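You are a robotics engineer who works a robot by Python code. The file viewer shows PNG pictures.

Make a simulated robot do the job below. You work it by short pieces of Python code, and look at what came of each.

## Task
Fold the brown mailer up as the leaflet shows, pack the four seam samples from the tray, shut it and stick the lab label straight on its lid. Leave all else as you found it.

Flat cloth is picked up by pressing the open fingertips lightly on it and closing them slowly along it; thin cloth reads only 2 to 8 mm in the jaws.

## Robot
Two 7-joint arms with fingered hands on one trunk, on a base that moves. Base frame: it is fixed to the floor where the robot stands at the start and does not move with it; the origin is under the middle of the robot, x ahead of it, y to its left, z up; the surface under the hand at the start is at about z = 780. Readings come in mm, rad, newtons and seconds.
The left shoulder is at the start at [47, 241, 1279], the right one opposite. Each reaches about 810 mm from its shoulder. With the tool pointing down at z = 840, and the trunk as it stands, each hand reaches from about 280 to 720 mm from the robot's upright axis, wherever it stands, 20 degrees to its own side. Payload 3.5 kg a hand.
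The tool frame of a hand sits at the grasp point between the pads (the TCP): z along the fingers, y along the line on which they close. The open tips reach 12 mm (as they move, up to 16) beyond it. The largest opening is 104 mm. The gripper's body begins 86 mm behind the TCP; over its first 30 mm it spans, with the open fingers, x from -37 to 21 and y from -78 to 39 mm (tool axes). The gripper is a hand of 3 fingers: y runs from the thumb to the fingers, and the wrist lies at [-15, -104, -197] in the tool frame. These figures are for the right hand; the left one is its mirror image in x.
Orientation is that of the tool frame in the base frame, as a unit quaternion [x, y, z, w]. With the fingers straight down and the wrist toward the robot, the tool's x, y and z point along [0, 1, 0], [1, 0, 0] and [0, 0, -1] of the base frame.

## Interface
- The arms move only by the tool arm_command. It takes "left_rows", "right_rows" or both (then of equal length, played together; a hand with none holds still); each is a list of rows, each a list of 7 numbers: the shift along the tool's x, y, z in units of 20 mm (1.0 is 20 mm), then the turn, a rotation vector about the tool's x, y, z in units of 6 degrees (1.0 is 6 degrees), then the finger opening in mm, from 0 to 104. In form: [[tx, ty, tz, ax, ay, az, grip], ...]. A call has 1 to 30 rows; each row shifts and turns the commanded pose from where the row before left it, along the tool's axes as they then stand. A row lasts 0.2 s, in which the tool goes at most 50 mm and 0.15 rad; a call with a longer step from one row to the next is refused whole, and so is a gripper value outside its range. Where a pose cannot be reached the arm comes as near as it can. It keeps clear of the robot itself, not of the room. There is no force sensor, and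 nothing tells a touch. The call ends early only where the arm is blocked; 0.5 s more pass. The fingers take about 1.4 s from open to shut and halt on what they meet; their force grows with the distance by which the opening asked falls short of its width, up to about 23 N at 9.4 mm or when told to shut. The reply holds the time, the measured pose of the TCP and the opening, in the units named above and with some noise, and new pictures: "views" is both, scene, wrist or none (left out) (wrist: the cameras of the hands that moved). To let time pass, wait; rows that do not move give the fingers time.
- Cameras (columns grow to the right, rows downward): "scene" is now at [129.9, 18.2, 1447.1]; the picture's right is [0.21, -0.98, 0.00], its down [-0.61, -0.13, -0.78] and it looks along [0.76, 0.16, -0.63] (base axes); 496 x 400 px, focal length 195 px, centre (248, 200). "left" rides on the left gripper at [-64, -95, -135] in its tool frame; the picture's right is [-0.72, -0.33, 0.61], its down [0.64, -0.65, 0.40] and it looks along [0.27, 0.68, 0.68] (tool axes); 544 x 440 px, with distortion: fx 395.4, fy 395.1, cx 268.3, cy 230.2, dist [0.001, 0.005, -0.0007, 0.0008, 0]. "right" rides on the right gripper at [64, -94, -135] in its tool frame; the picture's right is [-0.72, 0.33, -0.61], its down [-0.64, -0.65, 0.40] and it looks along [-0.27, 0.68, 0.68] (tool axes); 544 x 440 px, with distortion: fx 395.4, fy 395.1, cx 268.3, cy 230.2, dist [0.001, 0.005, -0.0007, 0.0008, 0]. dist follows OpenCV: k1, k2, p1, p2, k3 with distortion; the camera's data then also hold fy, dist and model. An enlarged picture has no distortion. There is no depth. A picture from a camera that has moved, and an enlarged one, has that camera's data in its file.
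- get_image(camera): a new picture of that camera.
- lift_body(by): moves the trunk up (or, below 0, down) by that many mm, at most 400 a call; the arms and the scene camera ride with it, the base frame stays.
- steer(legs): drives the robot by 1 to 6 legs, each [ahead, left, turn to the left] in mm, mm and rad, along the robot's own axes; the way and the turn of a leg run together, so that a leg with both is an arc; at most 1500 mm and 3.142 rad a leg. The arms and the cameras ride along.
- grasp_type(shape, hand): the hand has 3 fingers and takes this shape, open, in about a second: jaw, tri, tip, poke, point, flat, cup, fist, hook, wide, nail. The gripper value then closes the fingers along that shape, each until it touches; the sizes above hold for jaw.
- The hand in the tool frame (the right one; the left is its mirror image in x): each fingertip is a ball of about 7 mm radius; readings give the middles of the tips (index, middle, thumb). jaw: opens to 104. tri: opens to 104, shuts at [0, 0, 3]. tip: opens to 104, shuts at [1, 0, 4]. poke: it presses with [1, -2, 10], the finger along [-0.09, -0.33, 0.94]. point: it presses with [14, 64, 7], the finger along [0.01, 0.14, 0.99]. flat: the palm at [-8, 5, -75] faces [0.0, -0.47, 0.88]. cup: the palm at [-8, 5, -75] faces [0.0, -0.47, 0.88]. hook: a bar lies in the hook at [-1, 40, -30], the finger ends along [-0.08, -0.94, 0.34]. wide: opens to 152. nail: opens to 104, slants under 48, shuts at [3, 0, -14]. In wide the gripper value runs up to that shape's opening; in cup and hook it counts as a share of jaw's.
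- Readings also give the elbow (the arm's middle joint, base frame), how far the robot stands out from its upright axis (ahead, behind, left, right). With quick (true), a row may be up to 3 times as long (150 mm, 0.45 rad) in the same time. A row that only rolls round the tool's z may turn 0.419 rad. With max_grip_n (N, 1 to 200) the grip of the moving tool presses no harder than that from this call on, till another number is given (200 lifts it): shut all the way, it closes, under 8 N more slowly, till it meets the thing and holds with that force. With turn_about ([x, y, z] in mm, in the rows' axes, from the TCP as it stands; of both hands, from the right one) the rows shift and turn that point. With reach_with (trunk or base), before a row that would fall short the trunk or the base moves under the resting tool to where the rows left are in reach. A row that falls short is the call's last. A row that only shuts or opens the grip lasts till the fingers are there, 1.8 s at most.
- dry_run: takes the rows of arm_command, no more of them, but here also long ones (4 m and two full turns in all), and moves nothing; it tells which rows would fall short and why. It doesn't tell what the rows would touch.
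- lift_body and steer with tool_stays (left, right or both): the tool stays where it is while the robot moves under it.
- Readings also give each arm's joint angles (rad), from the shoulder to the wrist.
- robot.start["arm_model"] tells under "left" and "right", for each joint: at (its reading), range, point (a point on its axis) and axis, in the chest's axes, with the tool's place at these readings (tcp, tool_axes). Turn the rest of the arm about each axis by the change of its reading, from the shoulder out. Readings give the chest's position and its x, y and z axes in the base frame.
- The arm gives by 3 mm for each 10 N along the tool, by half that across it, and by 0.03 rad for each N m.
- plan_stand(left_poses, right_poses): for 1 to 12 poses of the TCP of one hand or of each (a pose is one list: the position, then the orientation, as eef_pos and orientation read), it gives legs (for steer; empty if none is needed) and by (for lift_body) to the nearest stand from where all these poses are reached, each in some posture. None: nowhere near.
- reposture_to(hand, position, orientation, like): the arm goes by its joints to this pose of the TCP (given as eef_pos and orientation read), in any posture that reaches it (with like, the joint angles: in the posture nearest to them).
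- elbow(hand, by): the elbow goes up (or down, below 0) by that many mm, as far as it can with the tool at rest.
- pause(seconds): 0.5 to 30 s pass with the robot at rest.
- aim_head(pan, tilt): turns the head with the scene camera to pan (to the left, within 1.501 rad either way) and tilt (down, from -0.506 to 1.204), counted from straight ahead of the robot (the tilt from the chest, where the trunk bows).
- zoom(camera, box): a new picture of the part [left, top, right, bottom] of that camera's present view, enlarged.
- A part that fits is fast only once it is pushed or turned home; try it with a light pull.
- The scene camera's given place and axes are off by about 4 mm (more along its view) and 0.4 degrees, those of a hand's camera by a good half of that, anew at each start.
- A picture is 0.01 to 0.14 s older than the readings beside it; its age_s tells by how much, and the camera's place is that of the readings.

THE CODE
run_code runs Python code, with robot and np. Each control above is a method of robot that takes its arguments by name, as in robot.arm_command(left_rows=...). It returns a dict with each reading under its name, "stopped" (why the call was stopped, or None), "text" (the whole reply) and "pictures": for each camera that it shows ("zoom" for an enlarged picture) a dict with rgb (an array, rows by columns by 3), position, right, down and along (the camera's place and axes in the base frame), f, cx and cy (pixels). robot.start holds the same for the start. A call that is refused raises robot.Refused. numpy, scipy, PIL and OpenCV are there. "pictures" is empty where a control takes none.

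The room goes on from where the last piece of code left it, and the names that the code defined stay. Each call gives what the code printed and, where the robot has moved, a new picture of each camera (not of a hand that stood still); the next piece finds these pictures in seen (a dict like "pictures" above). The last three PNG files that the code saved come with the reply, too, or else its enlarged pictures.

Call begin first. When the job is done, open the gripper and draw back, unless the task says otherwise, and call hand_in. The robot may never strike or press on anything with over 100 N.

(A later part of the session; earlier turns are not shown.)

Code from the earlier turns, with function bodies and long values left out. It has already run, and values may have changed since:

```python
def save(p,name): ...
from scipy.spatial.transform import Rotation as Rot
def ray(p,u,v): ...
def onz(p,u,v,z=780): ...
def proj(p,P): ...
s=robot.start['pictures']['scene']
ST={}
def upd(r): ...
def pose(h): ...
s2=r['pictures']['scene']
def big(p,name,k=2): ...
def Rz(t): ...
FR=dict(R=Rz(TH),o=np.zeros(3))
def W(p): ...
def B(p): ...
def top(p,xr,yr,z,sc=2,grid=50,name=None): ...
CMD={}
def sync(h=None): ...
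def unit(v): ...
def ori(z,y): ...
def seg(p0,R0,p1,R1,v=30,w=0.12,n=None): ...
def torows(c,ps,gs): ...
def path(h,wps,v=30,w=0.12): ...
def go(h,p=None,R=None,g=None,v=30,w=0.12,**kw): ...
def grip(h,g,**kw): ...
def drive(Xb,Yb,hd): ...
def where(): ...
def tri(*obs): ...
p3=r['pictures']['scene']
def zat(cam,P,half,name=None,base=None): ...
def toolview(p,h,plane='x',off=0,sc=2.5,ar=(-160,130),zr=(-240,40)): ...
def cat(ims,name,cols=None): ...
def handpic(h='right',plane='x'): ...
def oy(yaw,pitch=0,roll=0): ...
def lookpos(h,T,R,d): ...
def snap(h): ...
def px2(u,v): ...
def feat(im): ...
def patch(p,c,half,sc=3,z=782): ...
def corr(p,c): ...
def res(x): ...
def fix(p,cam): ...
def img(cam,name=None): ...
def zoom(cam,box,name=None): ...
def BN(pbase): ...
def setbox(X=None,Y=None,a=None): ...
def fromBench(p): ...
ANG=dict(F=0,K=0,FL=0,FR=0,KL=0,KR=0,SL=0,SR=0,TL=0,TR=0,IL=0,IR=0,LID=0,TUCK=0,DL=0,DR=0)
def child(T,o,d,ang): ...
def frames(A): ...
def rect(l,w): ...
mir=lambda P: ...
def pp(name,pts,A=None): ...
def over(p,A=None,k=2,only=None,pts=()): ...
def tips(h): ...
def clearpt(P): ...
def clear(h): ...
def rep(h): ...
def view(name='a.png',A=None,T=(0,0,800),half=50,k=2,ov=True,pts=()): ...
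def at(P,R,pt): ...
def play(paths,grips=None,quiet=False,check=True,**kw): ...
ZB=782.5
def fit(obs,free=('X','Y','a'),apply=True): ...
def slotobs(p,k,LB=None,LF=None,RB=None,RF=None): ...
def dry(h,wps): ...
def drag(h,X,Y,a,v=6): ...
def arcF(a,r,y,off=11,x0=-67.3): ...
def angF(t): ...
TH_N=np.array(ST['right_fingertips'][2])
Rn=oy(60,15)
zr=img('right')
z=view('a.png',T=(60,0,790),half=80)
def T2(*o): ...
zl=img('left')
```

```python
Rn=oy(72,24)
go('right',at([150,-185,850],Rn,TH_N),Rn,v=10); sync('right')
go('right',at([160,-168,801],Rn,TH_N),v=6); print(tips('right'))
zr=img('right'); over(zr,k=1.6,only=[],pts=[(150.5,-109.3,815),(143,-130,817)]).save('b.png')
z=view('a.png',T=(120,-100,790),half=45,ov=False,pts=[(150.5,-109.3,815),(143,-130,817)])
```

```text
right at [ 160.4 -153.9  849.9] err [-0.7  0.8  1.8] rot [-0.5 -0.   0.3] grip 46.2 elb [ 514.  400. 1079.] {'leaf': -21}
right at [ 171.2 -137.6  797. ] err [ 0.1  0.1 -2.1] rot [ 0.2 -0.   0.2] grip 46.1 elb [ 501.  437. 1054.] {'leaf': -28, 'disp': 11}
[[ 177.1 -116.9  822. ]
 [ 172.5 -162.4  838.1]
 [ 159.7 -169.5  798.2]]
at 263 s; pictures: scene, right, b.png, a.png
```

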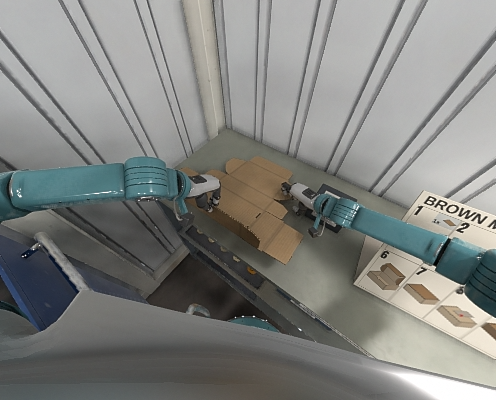

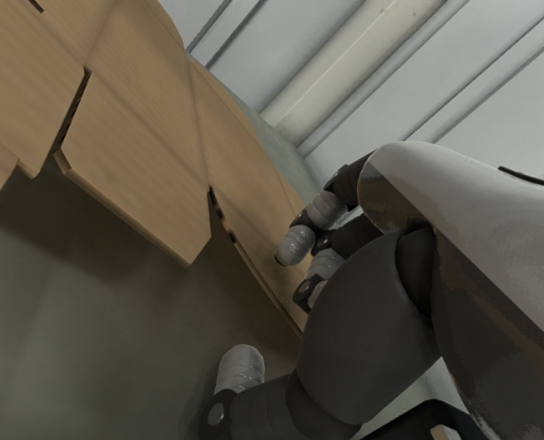

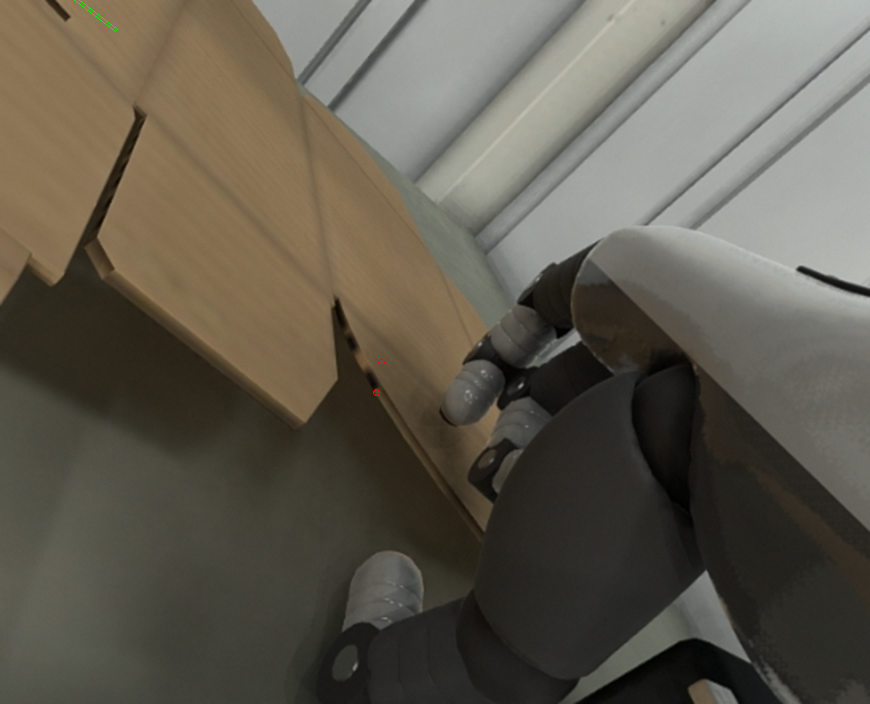

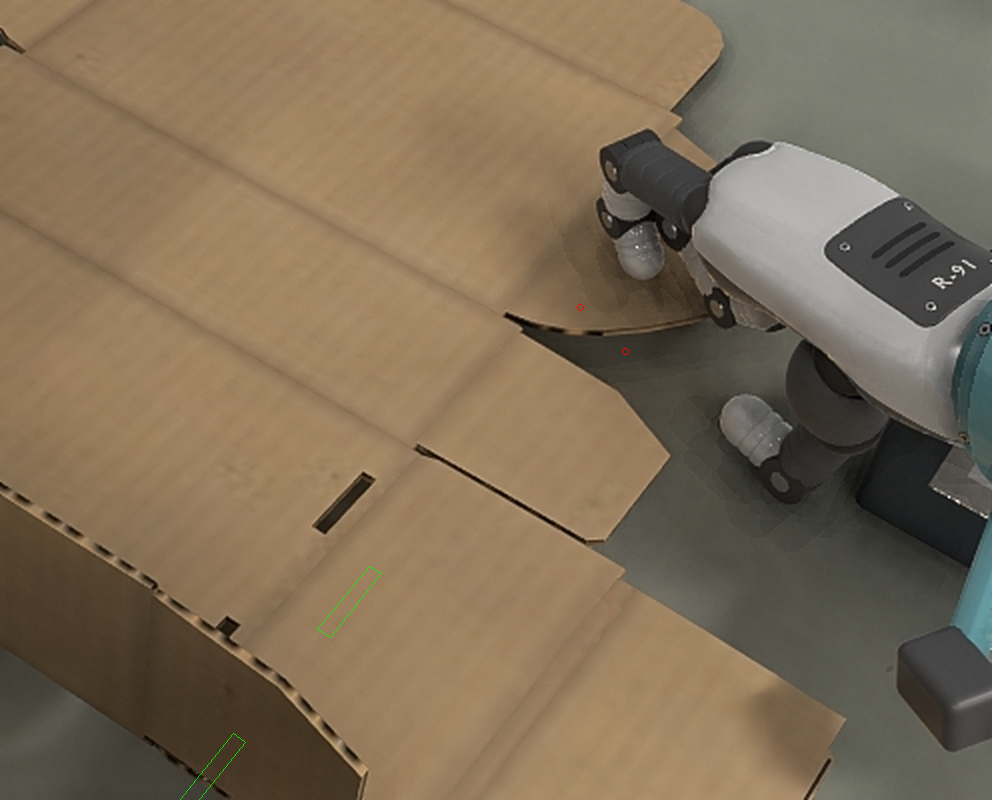

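```python
zb=zoom('scene',[330,170,496,304],'a.png')
go('right',at([152,-148,802],Rn,TH_N),v=4)
go('right',at([149,-125,802],Rn,TH_N),v=4); print(tips('right'))
b=img('scene')
zb=zoom('scene',[330,170,496,304]); 
I=over(zb,k=2,only=[],pts=[fromBench([609,582,1048]),fromBench([468,562,780])]); I.save('b.png')
```

```text
right at [ 163.9 -117.7  797.6] err [ 0.8  0.  -2.5] rot [0. 0. 0.] grip 46.3 elb [ 502.  451. 1050.] {'leaf': -22, 'disp': 13}
right at [160.9 -93.5 797.3] err [ 0.8  1.2 -2.8] rot [ 0.   0.1 -0.1] grip 46.3 elb [ 495.  472. 1046.] {'leaf': -6, 'disp': 15}
[[ 166.7  -72.9  822.4]
 [ 162.4 -118.4  838.3]
 [ 149.7 -127.2  798.5]]
at 267 s; pictures: scene, right, a.png, b.png
```

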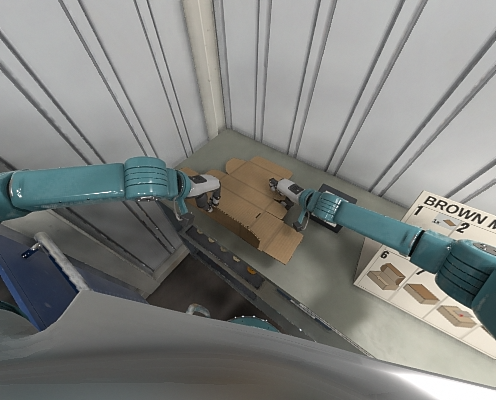

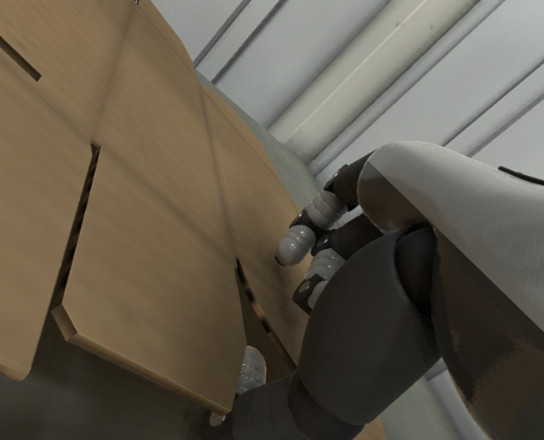

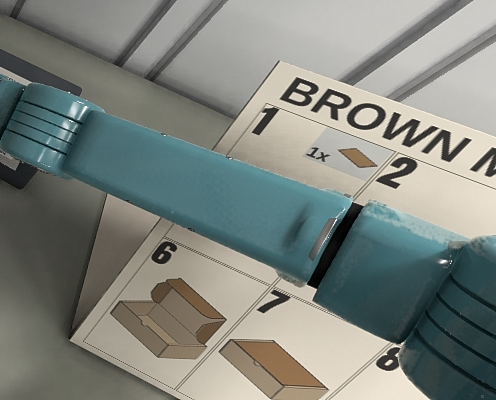

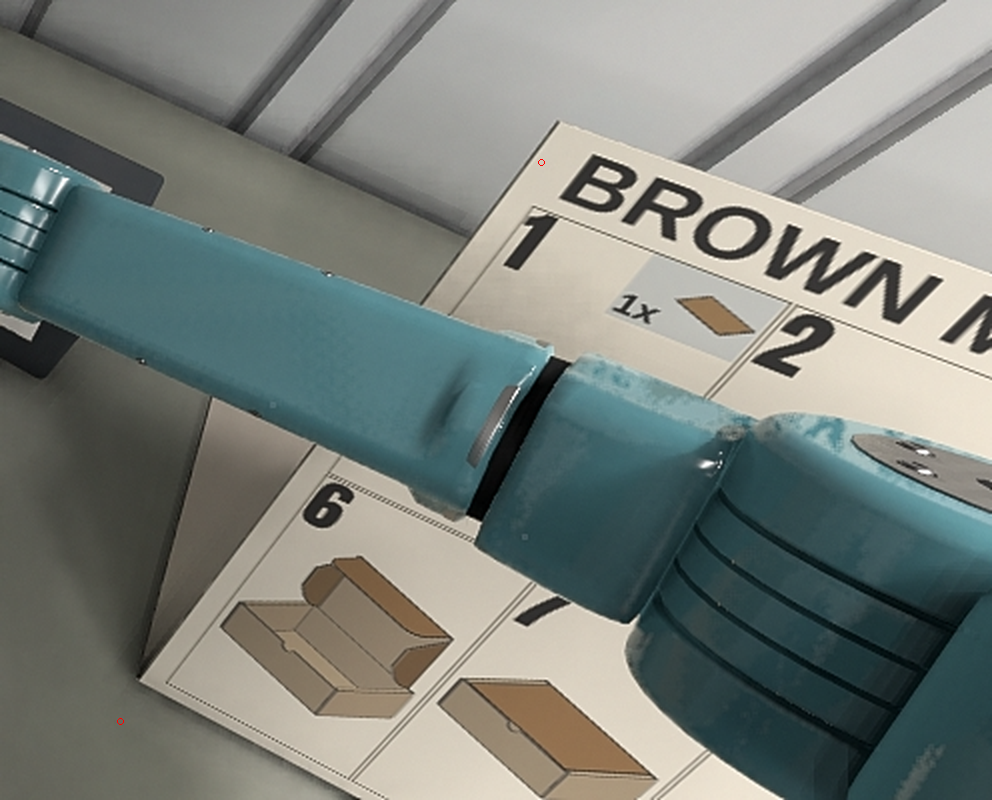

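```python
print('BL now',BN(onz(zb,139/2,680/2,780)))
for pic,uv in ((s,(248,231)),(s2,(207,219)),(p3,(333,295))): print('BL before',BN(onz(fix(pic,'scene'),*uv,780)))
print('BR before',BN(onz(fix(s,'scene'),341,291,780)),BN(onz(fix(s2,'scene'),301,256,780)))
print('TL now',BN(onz(zb,558/2,122/2,1048)))
LEAF=dict(o=BN(onz(zb,139/2,680/2,780)),tl=BN(onz(zb,558/2,122/2,1048)),br=np.array([545,148,780.]))
def clearpt(P):
    X,Y,Z=P
    def bx(lo,hi): return np.linalg.norm(np.maximum(0,np.maximum(np.array(lo)-P,P-np.array(hi))))
    o=LEAF['o']; a=LEAF['br']-o; b=LEAF['tl']-o; u=np.clip((P-o)@a/(a@a),0,1); v=np.clip((P-o)@b/(b@b),0,1)
    return dict(cab=min(bx([-700,890,0],[20,1400,965]),bx([0,940,860],[80,1350,940]),bx([-700,950,0],[-60,1400,1030])),leaf=np.linalg.norm(P-o-a*u-b*v),wall=min(850-X,1350-Y),disp=bx([610,645,780],[760,780,850]),bench=bx([352,-300,740],[860,1330,780]))
def clear2(h,p,R,el):
    m=1 if h=='right' else -1; el=BN(el); wr=BN(p+R.apply([-15*m,-104,-197])); out={}
    pts=[(el+(wr-el)*t,55) for t in np.linspace(0,1,8)]+[(BN(p+R.apply([64*m,-94,-135])),25),(BN(p+R.apply([-8*m,-50,-135])),40),(BN(p+R.apply([0,25,-90])),24)]
    for P,r in pts:
        for k,v in clearpt(P).items(): out[k]=min(out.get(k,1e9),v-r)
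    return out
def clear(h): return {k:int(v) for k,v in clear2(h,*pose(h),np.array(ST[h+'_elbow'])).items() if v<50}
def predict(h,ps):
    m=1 if h=='right' else -1; C=np.array(ST['chest axes']); sh=np.array(ST['chest position'])+C[0]*20-C[1]*240.5*m
    p,R=pose(h); el=np.array(ST[h+'_elbow'],float); wr=p+R.apply([-15*m,-104,-197]); a=np.linalg.norm(el-sh); b=np.linalg.norm(el-wr); worst={}
    for p,R in ps:
        wr=p+R.apply([-15*m,-104,-197]); d=np.linalg.norm(wr-sh); u=(wr-sh)/d; t=(a*a-b*b+d*d)/(2*d); rad=np.sqrt(max(a*a-t*t,0)); c=sh+u*t
        e=el-c; e-=u*(e@u); el=c+unit(e)*rad
        for k,v in clear2(h,p,R,el).items(): worst[k]=min(worst.get(k,1e9),v)
    return worst
_play=play
MARG=dict(cab=12,leaf=20,wall=10,disp=5,bench=5)
def play(paths,grips=None,**kw):
    for h,ps in paths.items():
        now=clear2(h,*pose(h),np.array(ST[h+'_elbow'])); w=predict(h,ps)
        bad={k:int(v) for k,v in w.items() if v<MARG[k] and v<now[k]-2}
        if bad: raise RuntimeError('CLEAR %s %s'%(h,bad))
    return _play(paths,grips,**kw)
print(clear('right'),clear('left'))
z=view('a.png',T=(120,-100,790),half=45,ov=False,pts=list(tips('right')))
```

```text
BL now [491.  560.8 780. ]
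BL before [468.2 558.7 780. ]
BL before [466.4 562.8 780. ]
BL before [463.9 554.6 780. ]
BR before [538.1 146.3 780. ] [535.9 144.8 780. ]
TL now [ 631.4  580.4 1048. ]
{'leaf': 10, 'disp': 15} {}
at 267 s; pictures: a.png
```

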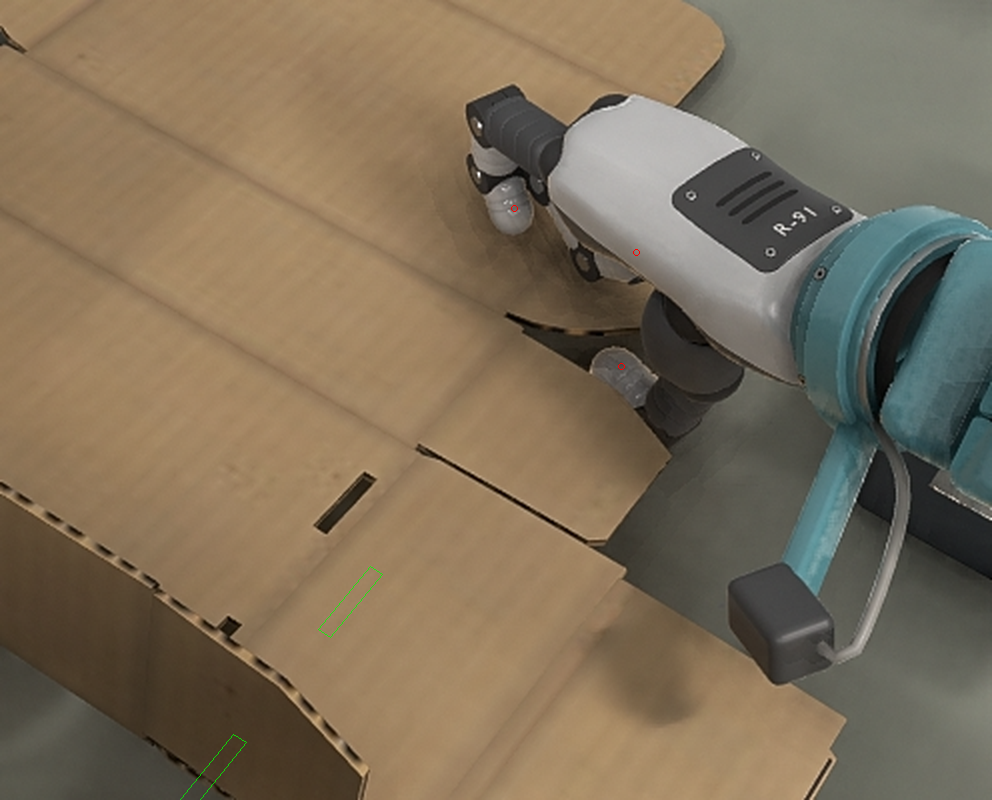

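```python
sync('right')
go('right',at([149.5,-109,801],Rn,TH_N),v=3); print(tips('right')[2])
z=view('b.png',T=(120,-100,790),half=45,ov=False,pts=list(tips('right')),k=1.6)
play({'left':path('left',[[-62,0,880],[-65,0,850]],v=5),'right':path('right',[at([148,-109,796],Rn,TH_N)],v=1)})
z=view('a.png',{'K':12},T=(60,0,790),half=80)
```

```text
right at [158.8 -80.5 798.5] err [-1.8 -1.8 -0.6] rot [-0.  -0.1  0.1] grip 46.3 elb [ 500.  490. 1050.] {'leaf': 16, 'disp': 22}
[ 147.4 -114.2  799.7]
left at [-62.9   1.2 848.7] err [ 2.1  1.2 -1.3] rot [0.  0.3 0.1] grip 0.0 elb [  64. 1166. 1105.] {}
right at [158.1 -79.8 794.4] err [-1.  -1.1  0.3] rot [-0.  -0.   0.2] grip 44.6 elb [ 493.  488. 1044.] {'leaf': 17, 'disp': 19}
at 271 s; pictures: scene, right, left, b.png, a.png
```

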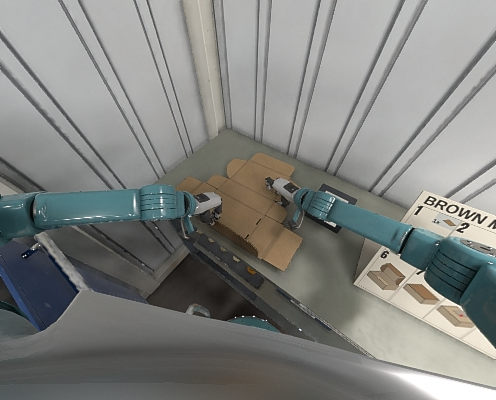

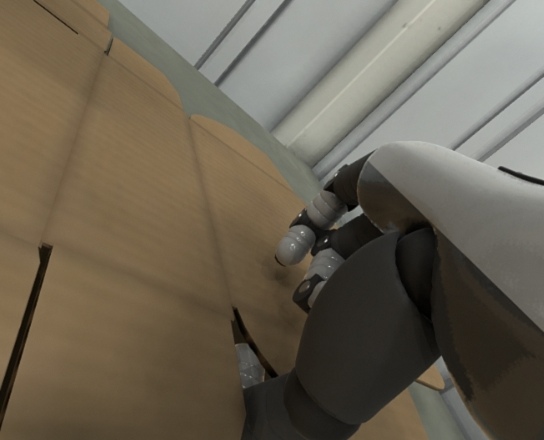

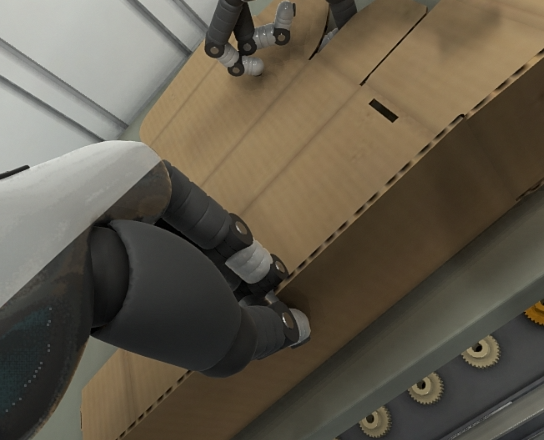

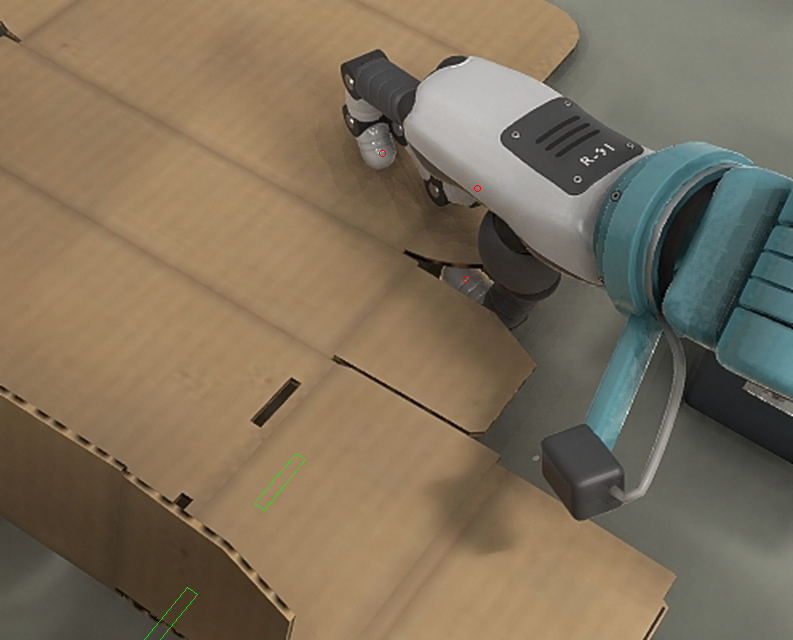

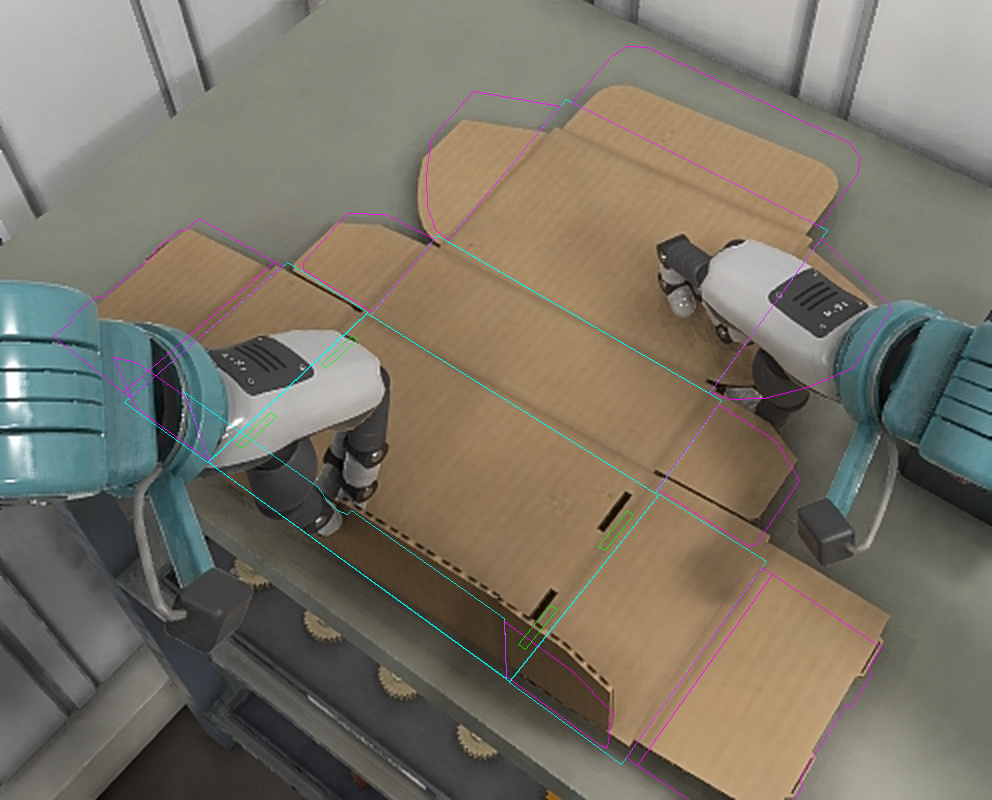

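```python
go('left',[-66,0,838],v=4,quiet=True); grip('left',44,quiet=True)
go('left',[-64,5,885],v=10,quiet=True)
Rh=oy(-80,0,20); print(B(W([0,0,0])+Rh.apply([0,0,1]))*100)
go('left',[-10,35,880],oy(-45,0,8),g=90,v=15)
go('left',[-10,35,850],Rh,v=15); sync('left')
go('left',[5,35,808],v=8); print(tips('left'))
z=view('a.png',{'K':12},T=(60,0,790),half=80)
```

```text
[ 33.7   5.9 -94. ]
left at [ -9.2  34.2 880.2] err [ 0.8 -0.8  0.2] rot [-0.   0.2  0.3] grip 88.4 elb [ 106. 1177. 1145.] {}
left at [ -8.6  35.4 849.6] err [ 1.4  0.4 -0.4] rot [-0.2  0.1  0.2] grip 88.4 elb [ 111. 1168. 1125.] {}
left at [  5.2  36.1 807.8] err [ 0.2  1.1 -0.2] rot [ 0.2  0.1 -0.1] grip 88.4 elb [ 127. 1154. 1104.] {}
[[ 10.6 -15.9 801.1]
 [ 25.9 -13.2 807.8]
 [ -3.4  89.  805. ]]
at 281 s; pictures: scene, left, a.png
```

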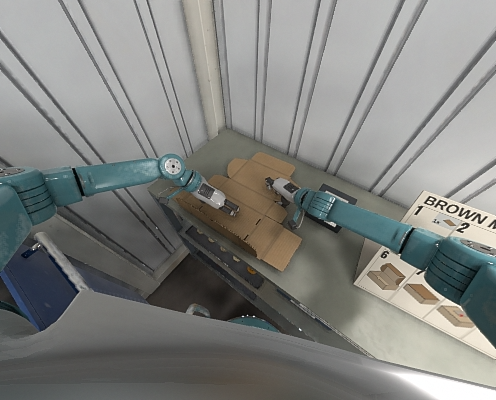

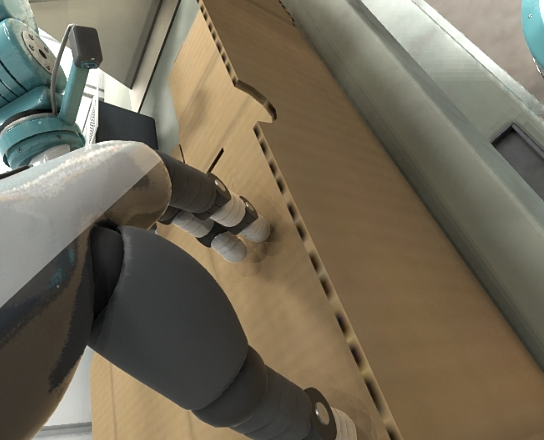

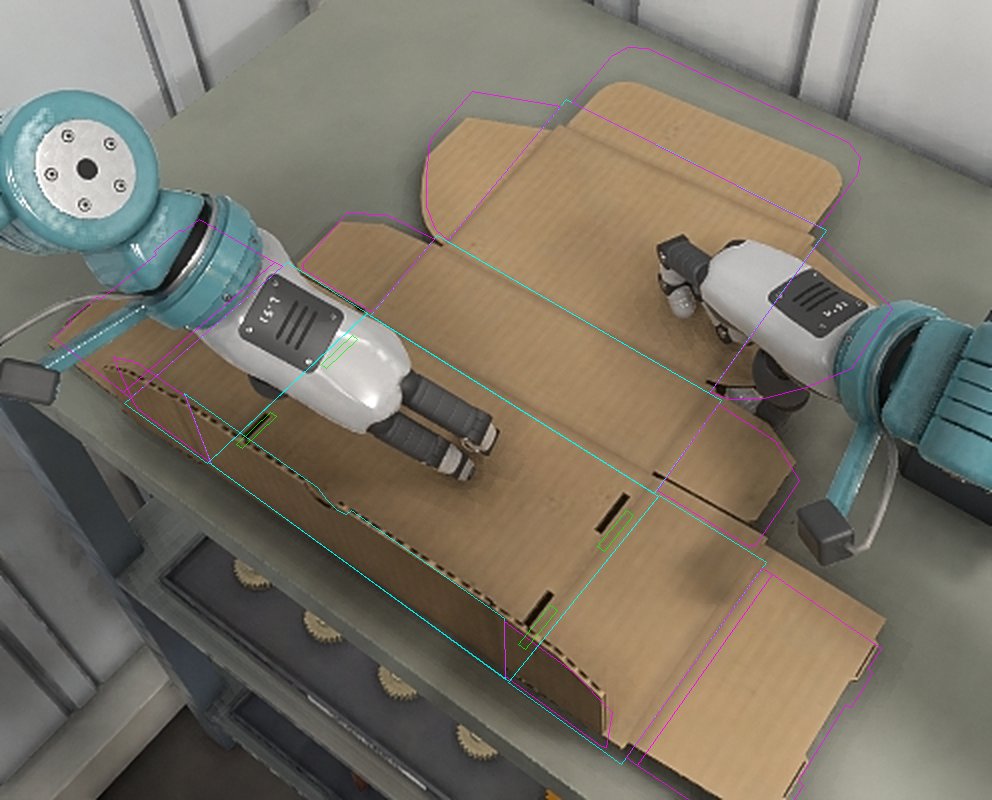

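```python
Rh=oy(-80,2,20)
go('left',[5,35,790],Rh,v=3); print(tips('left'))
z=view('a.png',{'K':12},T=(60,0,790),half=80,ov=False)
print(tips('right'))
```

```text
left at [  4.1  34.6 794.6] err [-0.9 -0.4  4.6] rot [ 0.4 -0.1 -0.1] grip 92.5 elb [ 132. 1149. 1094.] {}
[[  9.5 -17.7 789.6]
 [ 24.4 -14.8 795.9]
 [ -2.6  86.8 790.3]]
[[ 163.5  -59.4  819.1]
 [ 159.  -105.   834.9]
 [ 145.4 -112.1  793.2]]
at 282 s; pictures: scene, left, a.png
```

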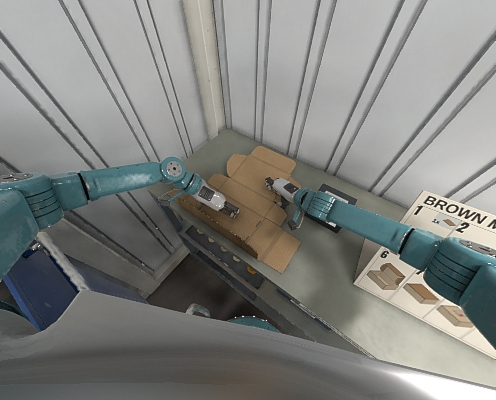

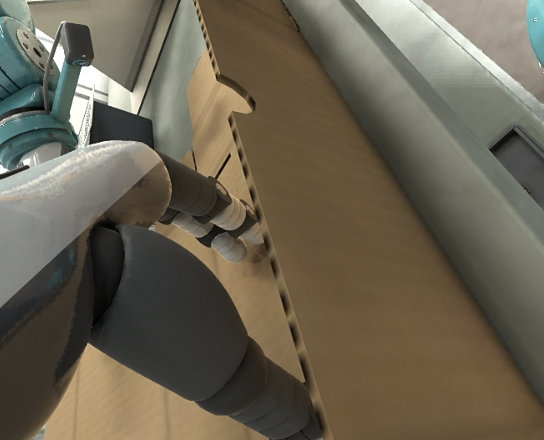

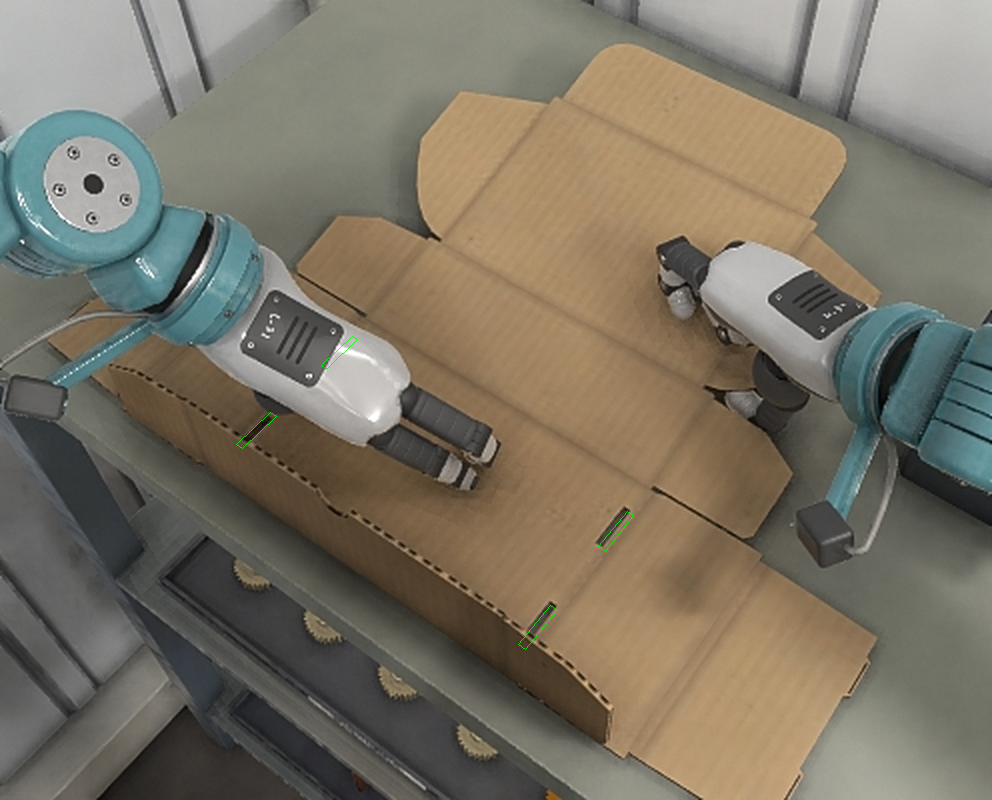

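```python
fit(slotobs(z,2,RB=(613,527))+[(z,2,654,489,'base',(68.5,-107)),(z,2,363,316,'base',(68.5,107)),(z,2,705,387,'LID',(0,-100)),(z,2,440,240,'LID',(0,100)),(z,2,462,93,'DL',(59,-103))],free=('X','Y','a','K','DL'))
print(tips('right')[2])
def rotpath(h,P0,axis,degs,frac=1.0,pt=None):
    "turn the hand about a line (work frame); with frac<1 the point pt follows the arc but the hand turns less"
    p,R=CMD[h]; ax=FR['R']@unit(axis); P0=W(P0); out=[]; pt=np.zeros(3) if pt is None else np.asarray(pt,float); q=p+R.apply(pt)
    for d in degs:
        Q=Rot.from_rotvec(ax*np.radians(d)); Q2=Rot.from_rotvec(ax*np.radians(d*frac))*R
        out.append((P0+Q.apply(q-P0)-Q2.apply(pt),Q2))
    return out
sync('right')
go('right',B(CMD['right'][0])+[1,3,0],v=3,quiet=True)
play({'right':rotpath('right',[67.3,0,781],[0,-1,0],np.arange(3,34,3),0.85,TH_N)})
z=view('a.png',{'K':ANG['K']+33},T=(60,0,820),half=80)
```

```text
{'X': np.float64(449.2), 'Y': np.float64(987.0), 'a': np.float64(1.1), 'K': np.float64(12.6), 'DL': np.float64(-3.5)} res [ 0. -0.  0. -0.  0. -2.  2.  3. -4. -1.  0. -0.]
[ 143.9 -117.   793.2]
right at [137.7 -82.2 840.6] err [ 1.1 -0.1  0.4] rot [-0.2 -0.1  0.1] grip 45.6 elb [436. 463. 984.] {}
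at 286 s; pictures: scene, right, left, a.png
```

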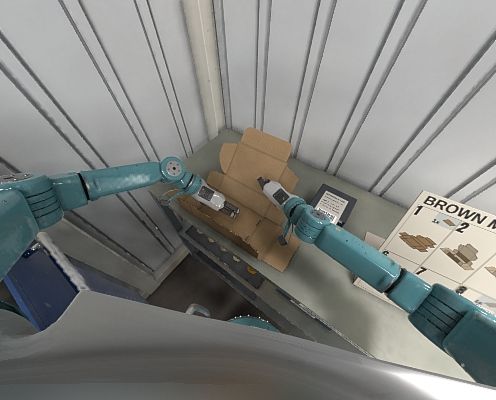

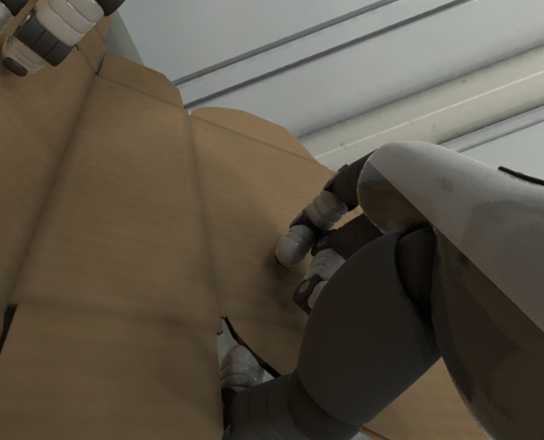

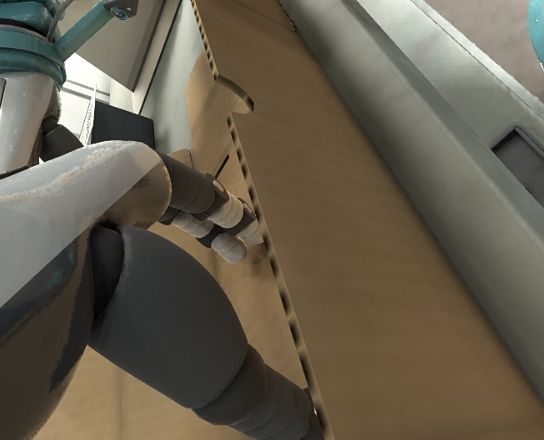

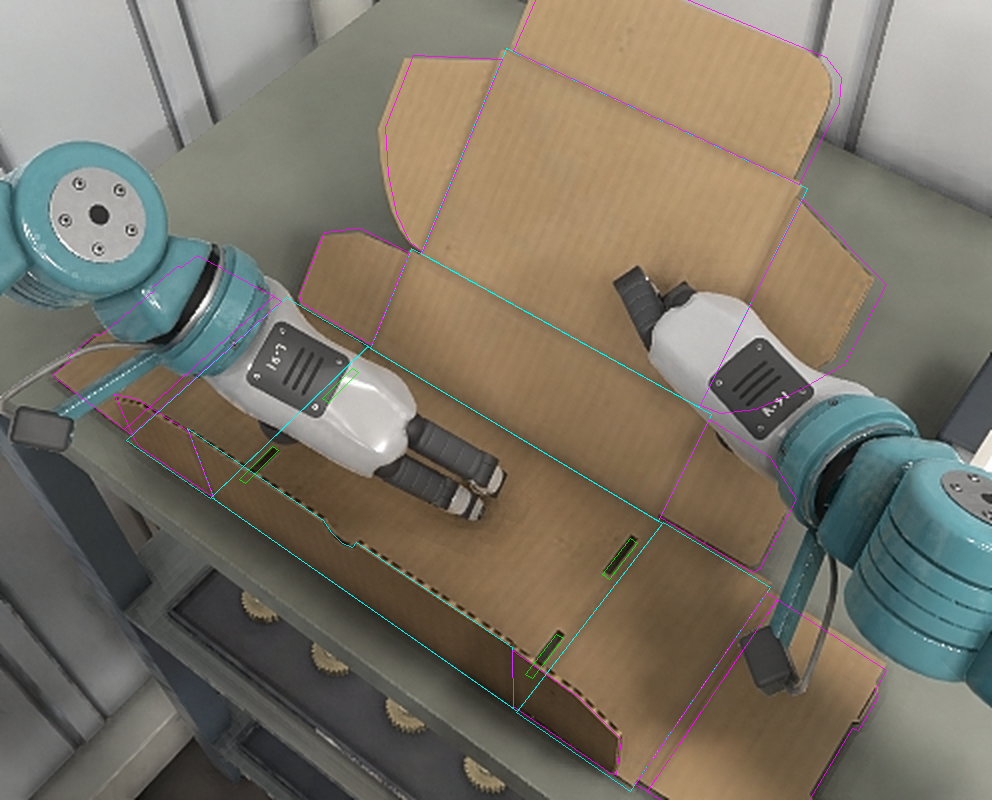

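```python
def arcK(a,r,y,off=10.5,x0=67.3):
    a=np.radians(a); return np.array([x0+r*np.cos(a)+off*np.sin(a),y,ZB+r*np.sin(a)-off*np.cos(a)])
def rotw(axis,deg): return Rot.from_rotvec(FR['R']@unit(axis)*np.radians(deg))
t=B(CMD['right'][0]+CMD['right'][1].apply(TH_N)); a=np.radians(46)
print(t,tips('right')[2],'r',(t[0]-67.3)*np.cos(a)+(t[2]-ZB)*np.sin(a),'off',(t[0]-67.3)*np.sin(a)-(t[2]-ZB)*np.cos(a))
wp=[]
for th in np.arange(50,83,4):
    f=min(1,(th-46)/24); phi=28+(th-46)*34/54
    Q=rotw([0,-1,0],phi)*oy(71+13*f,24+11*f); wp.append((at(arcK(th,78+2*f,-112,off=7),Q,TH_N),Q))
play({'right':path('right',wp,v=6,w=0.08)})
z=view('a.png',{'K':82},T=(40,0,850),half=85)
```

```text
[ 125.4 -112.1  836. ] [ 126.5 -112.9  835.8] r 78.82102754627468 off 4.633369135941351
right at [ 84.7 -79.7 870. ] err [-0.2  0.5  3. ] rot [-0.4  0.2 -0.2] grip 46.9 elb [414. 435. 970.] {'bench': 38}
at 289 s; pictures: scene, right, a.png
```

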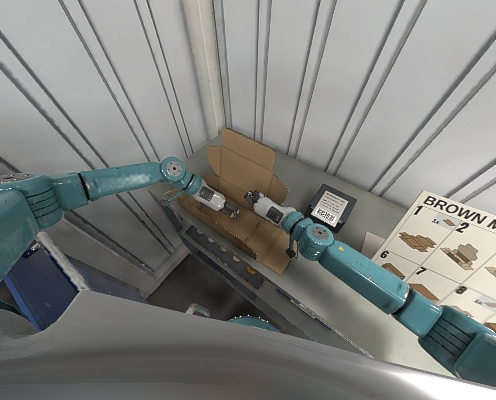

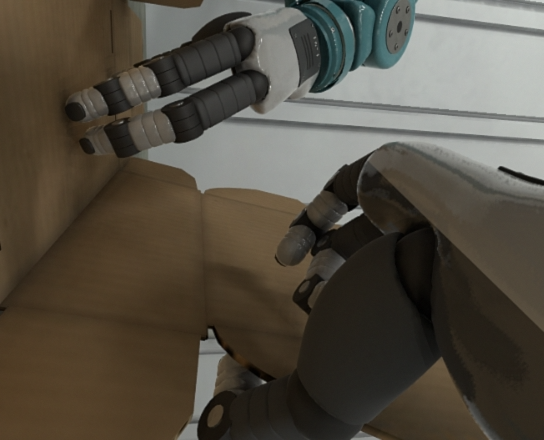

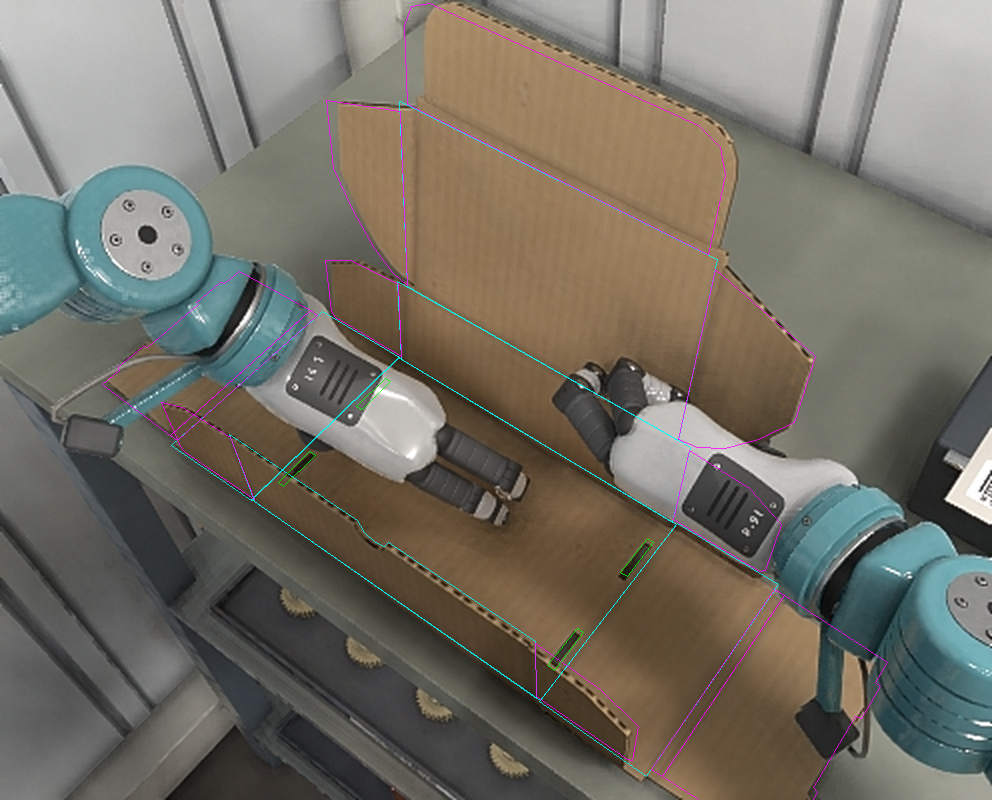

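```python
def hookpose(th,y=-112,off=7,r=80):
    phi=28+(th-46)*34/54; Q=rotw([0,-1,0],phi)*oy(84,35); return (at(arcK(th,r,y,off=off),Q,TH_N),Q)
play({'right':path('right',[hookpose(t) for t in (86,90,94,98,102,105)],v=6,w=0.08)})
z=view('b.png',{'K':102},T=(40,0,850),half=85,k=1.6)
play({'right':path('right',[hookpose(t) for t in (98,90,82,74,66,60)],v=8,w=0.08)})
z=view('a.png',{'K':64},T=(40,0,850),half=85)
```

```text
right at [ 52.5 -82.1 870.3] err [ 1.1 -1.8  2.8] rot [-0.2  0.1 -0.3] grip 45.6 elb [355. 438. 942.] {'bench': 16}
right at [115.2 -81.1 856.7] err [ 0.8 -0.8  2.3] rot [ 0.2  0.  -0.2] grip 45.8 elb [449. 442. 995.] {'leaf': 40, 'bench': 49}
at 294 s; pictures: scene, right, b.png, a.png
```

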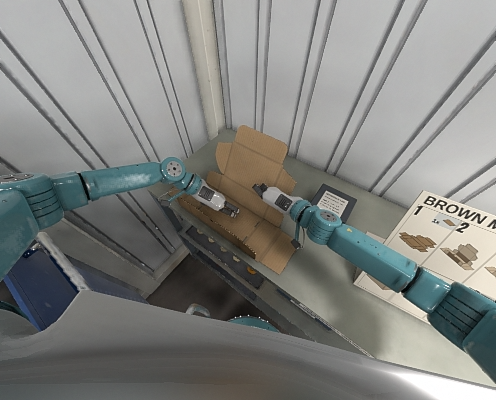

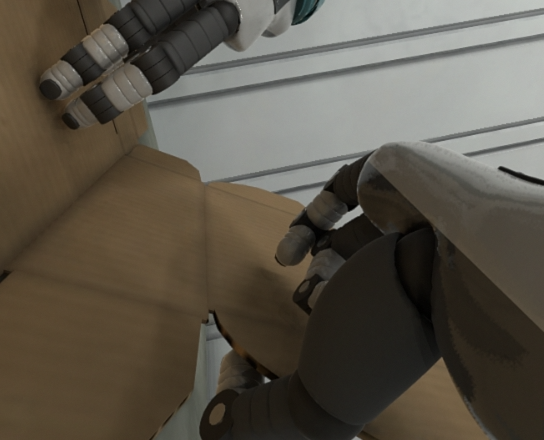

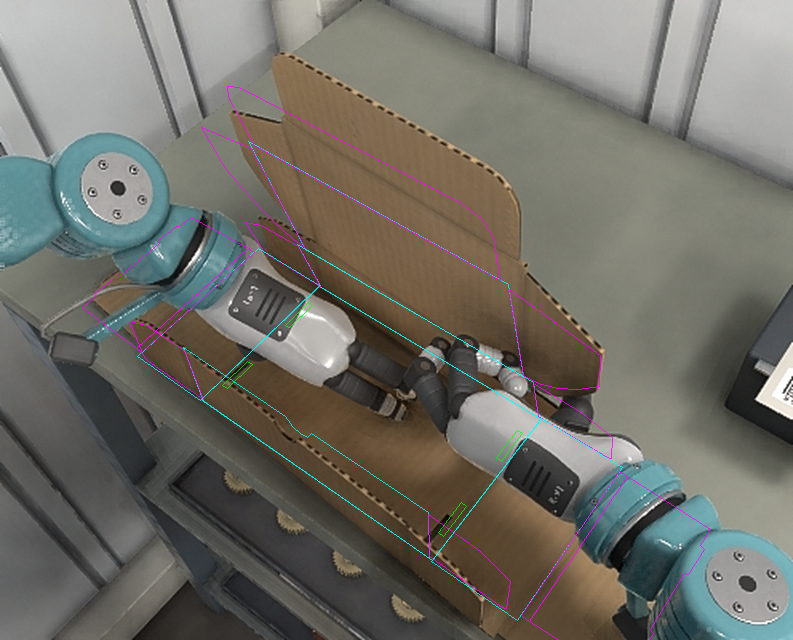

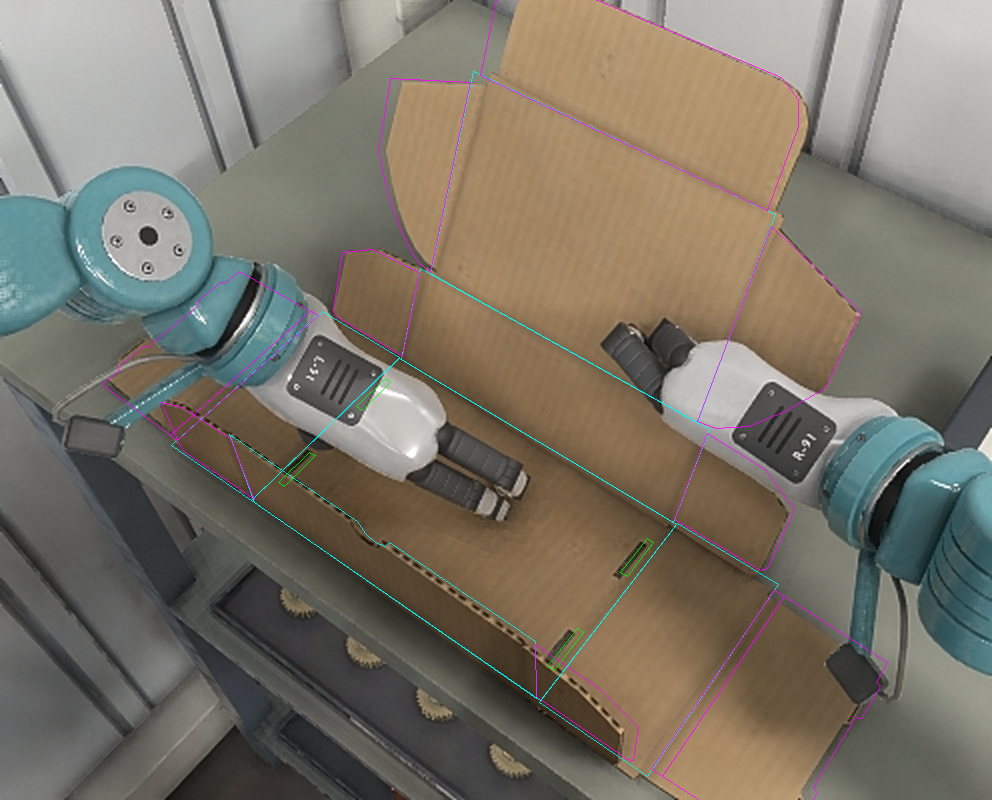

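```python
play({'right':path('right',[hookpose(60,y=-135,r=86,off=9),hookpose(60,y=-165,r=96,off=9)],v=6,w=0.08)})
go('right',[20,-215,900],oy(65,10,-15),v=12)
go('left',B(pose('left')[0])+[0,0,15],v=6,quiet=True); sync('left')
go('left',[-20,35,885],v=12,quiet=True)
go('left',[-66,15,890],oy(0),g=44,v=15); sync('left')
z=view('a.png',{'K':60},T=(20,0,850),half=85)
```

```text
right at [ 125.4 -135.   869.6] err [ 1.2 -1.7  2.3] rot [ 0.2  0.3 -0.2] grip 45.9 elb [ 455.  390. 1010.] {'leaf': 25}
right at [  21.  -215.5  903.2] err [ 1.  -0.5  3.2] rot [ 0.2  0.  -0.4] grip 45.9 elb [ 485.  399. 1039.] {}
left at [-67.6  15.9 888.3] err [-1.6  0.9 -1.7] rot [-0.2 -0.4 -0.1] grip 44.4 elb [  48. 1174. 1125.] {}
at 306 s; pictures: scene, right, left, a.png
```

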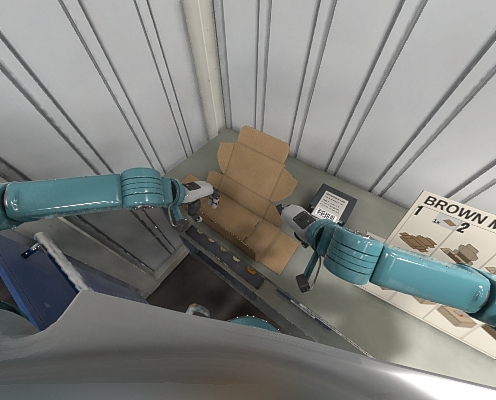

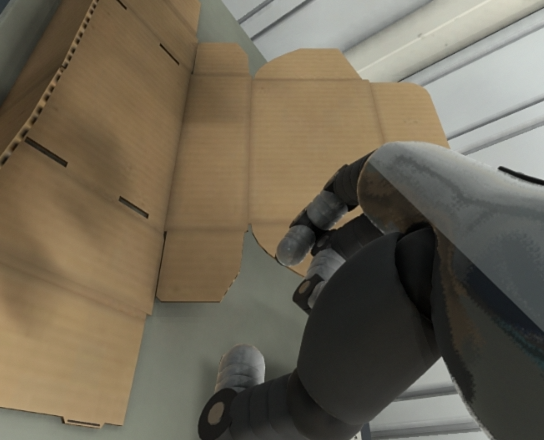

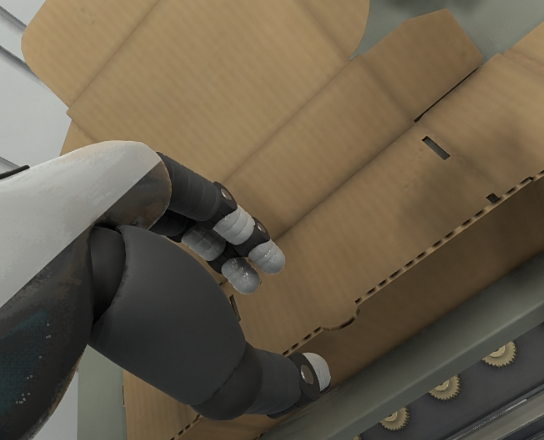

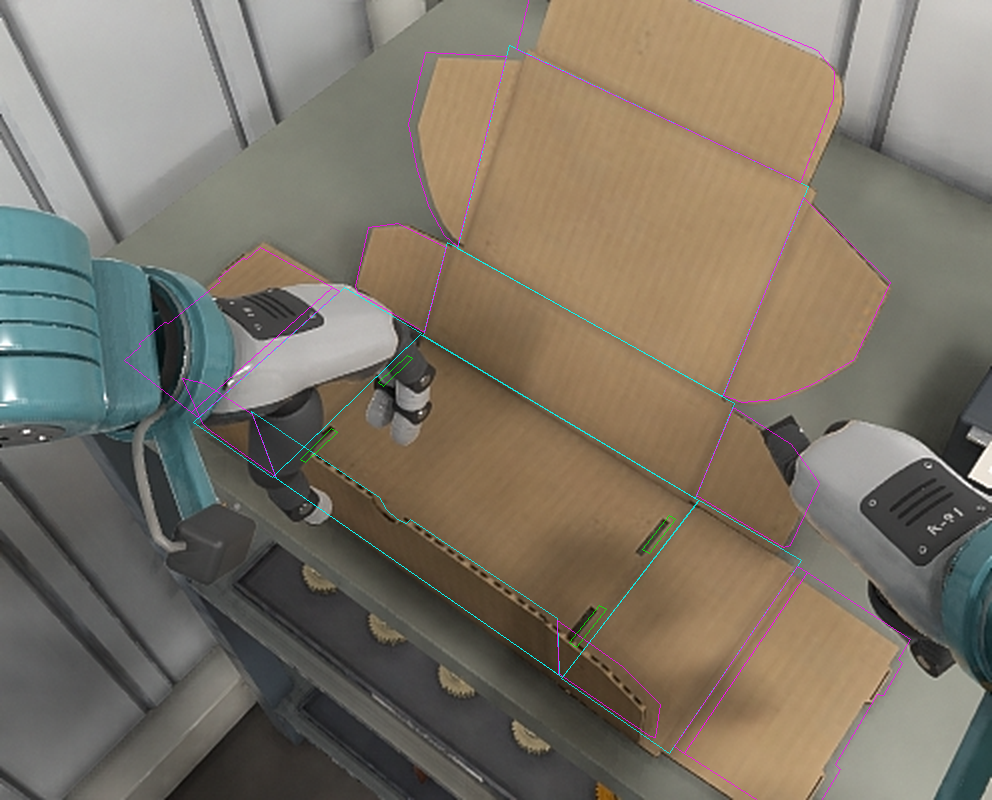

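```python
ANG['DL']=0
fit(slotobs(z,2,RB=(653,538))+[(z,2,693,502,'base',(68.5,-107)),(z,2,735,403,'LID',(0,-100)),(z,2,458,246,'LID',(0,100)),(z,2,437,58,'DL',(59,-103)),(z,2,889,287,'DR',(59,103)),(z,2,406,520,'F',(68,11)),(z,2,264,242,'IL',(66,-61)),(z,2,897,646,'IR',(66,61))],free=('X','Y','a','K','F','LID'))
xw=pp('F',[(52,0,0)])[0][0]; print(xw)
go('left',[xw,25,836],oy(0),v=8,quiet=True); grip('left',0); print(tips('left'))
go('left',[xw,25,839],v=4,quiet=True)
drag('left',468,985,-26,v=6)
z=view('a.png',T=(20,0,850),half=85)
```

```text
{'X': np.float64(446.5), 'Y': np.float64(989.3), 'a': np.float64(0.0), 'K': np.float64(51.2), 'F': np.float64(93.2), 'LID': np.float64(8.0)} res [-0.  1. -1.  1. -7. -3.  5. -0. -3. -4.  4. -0. -2. -2. -2.  3.  5.  3.]
-64.35397180849185
left at [-63.5  25.5 837.4] err [0.8 0.5 1.4] rot [0.2 0.2 0.3] grip 0.1 elb [  49. 1172. 1111.] {}
[[-60.9  18.  833.5]
 [-59.7  36.2 834.8]
 [-73.6  25.8 834.3]]
left at [-63.9  25.7 840.4] err [0.4 0.7 1.4] rot [-0.1 -0.   0.1] grip 0.1 elb [  84. 1176. 1132.] {}
at 314 s; pictures: scene, left, a.png
```

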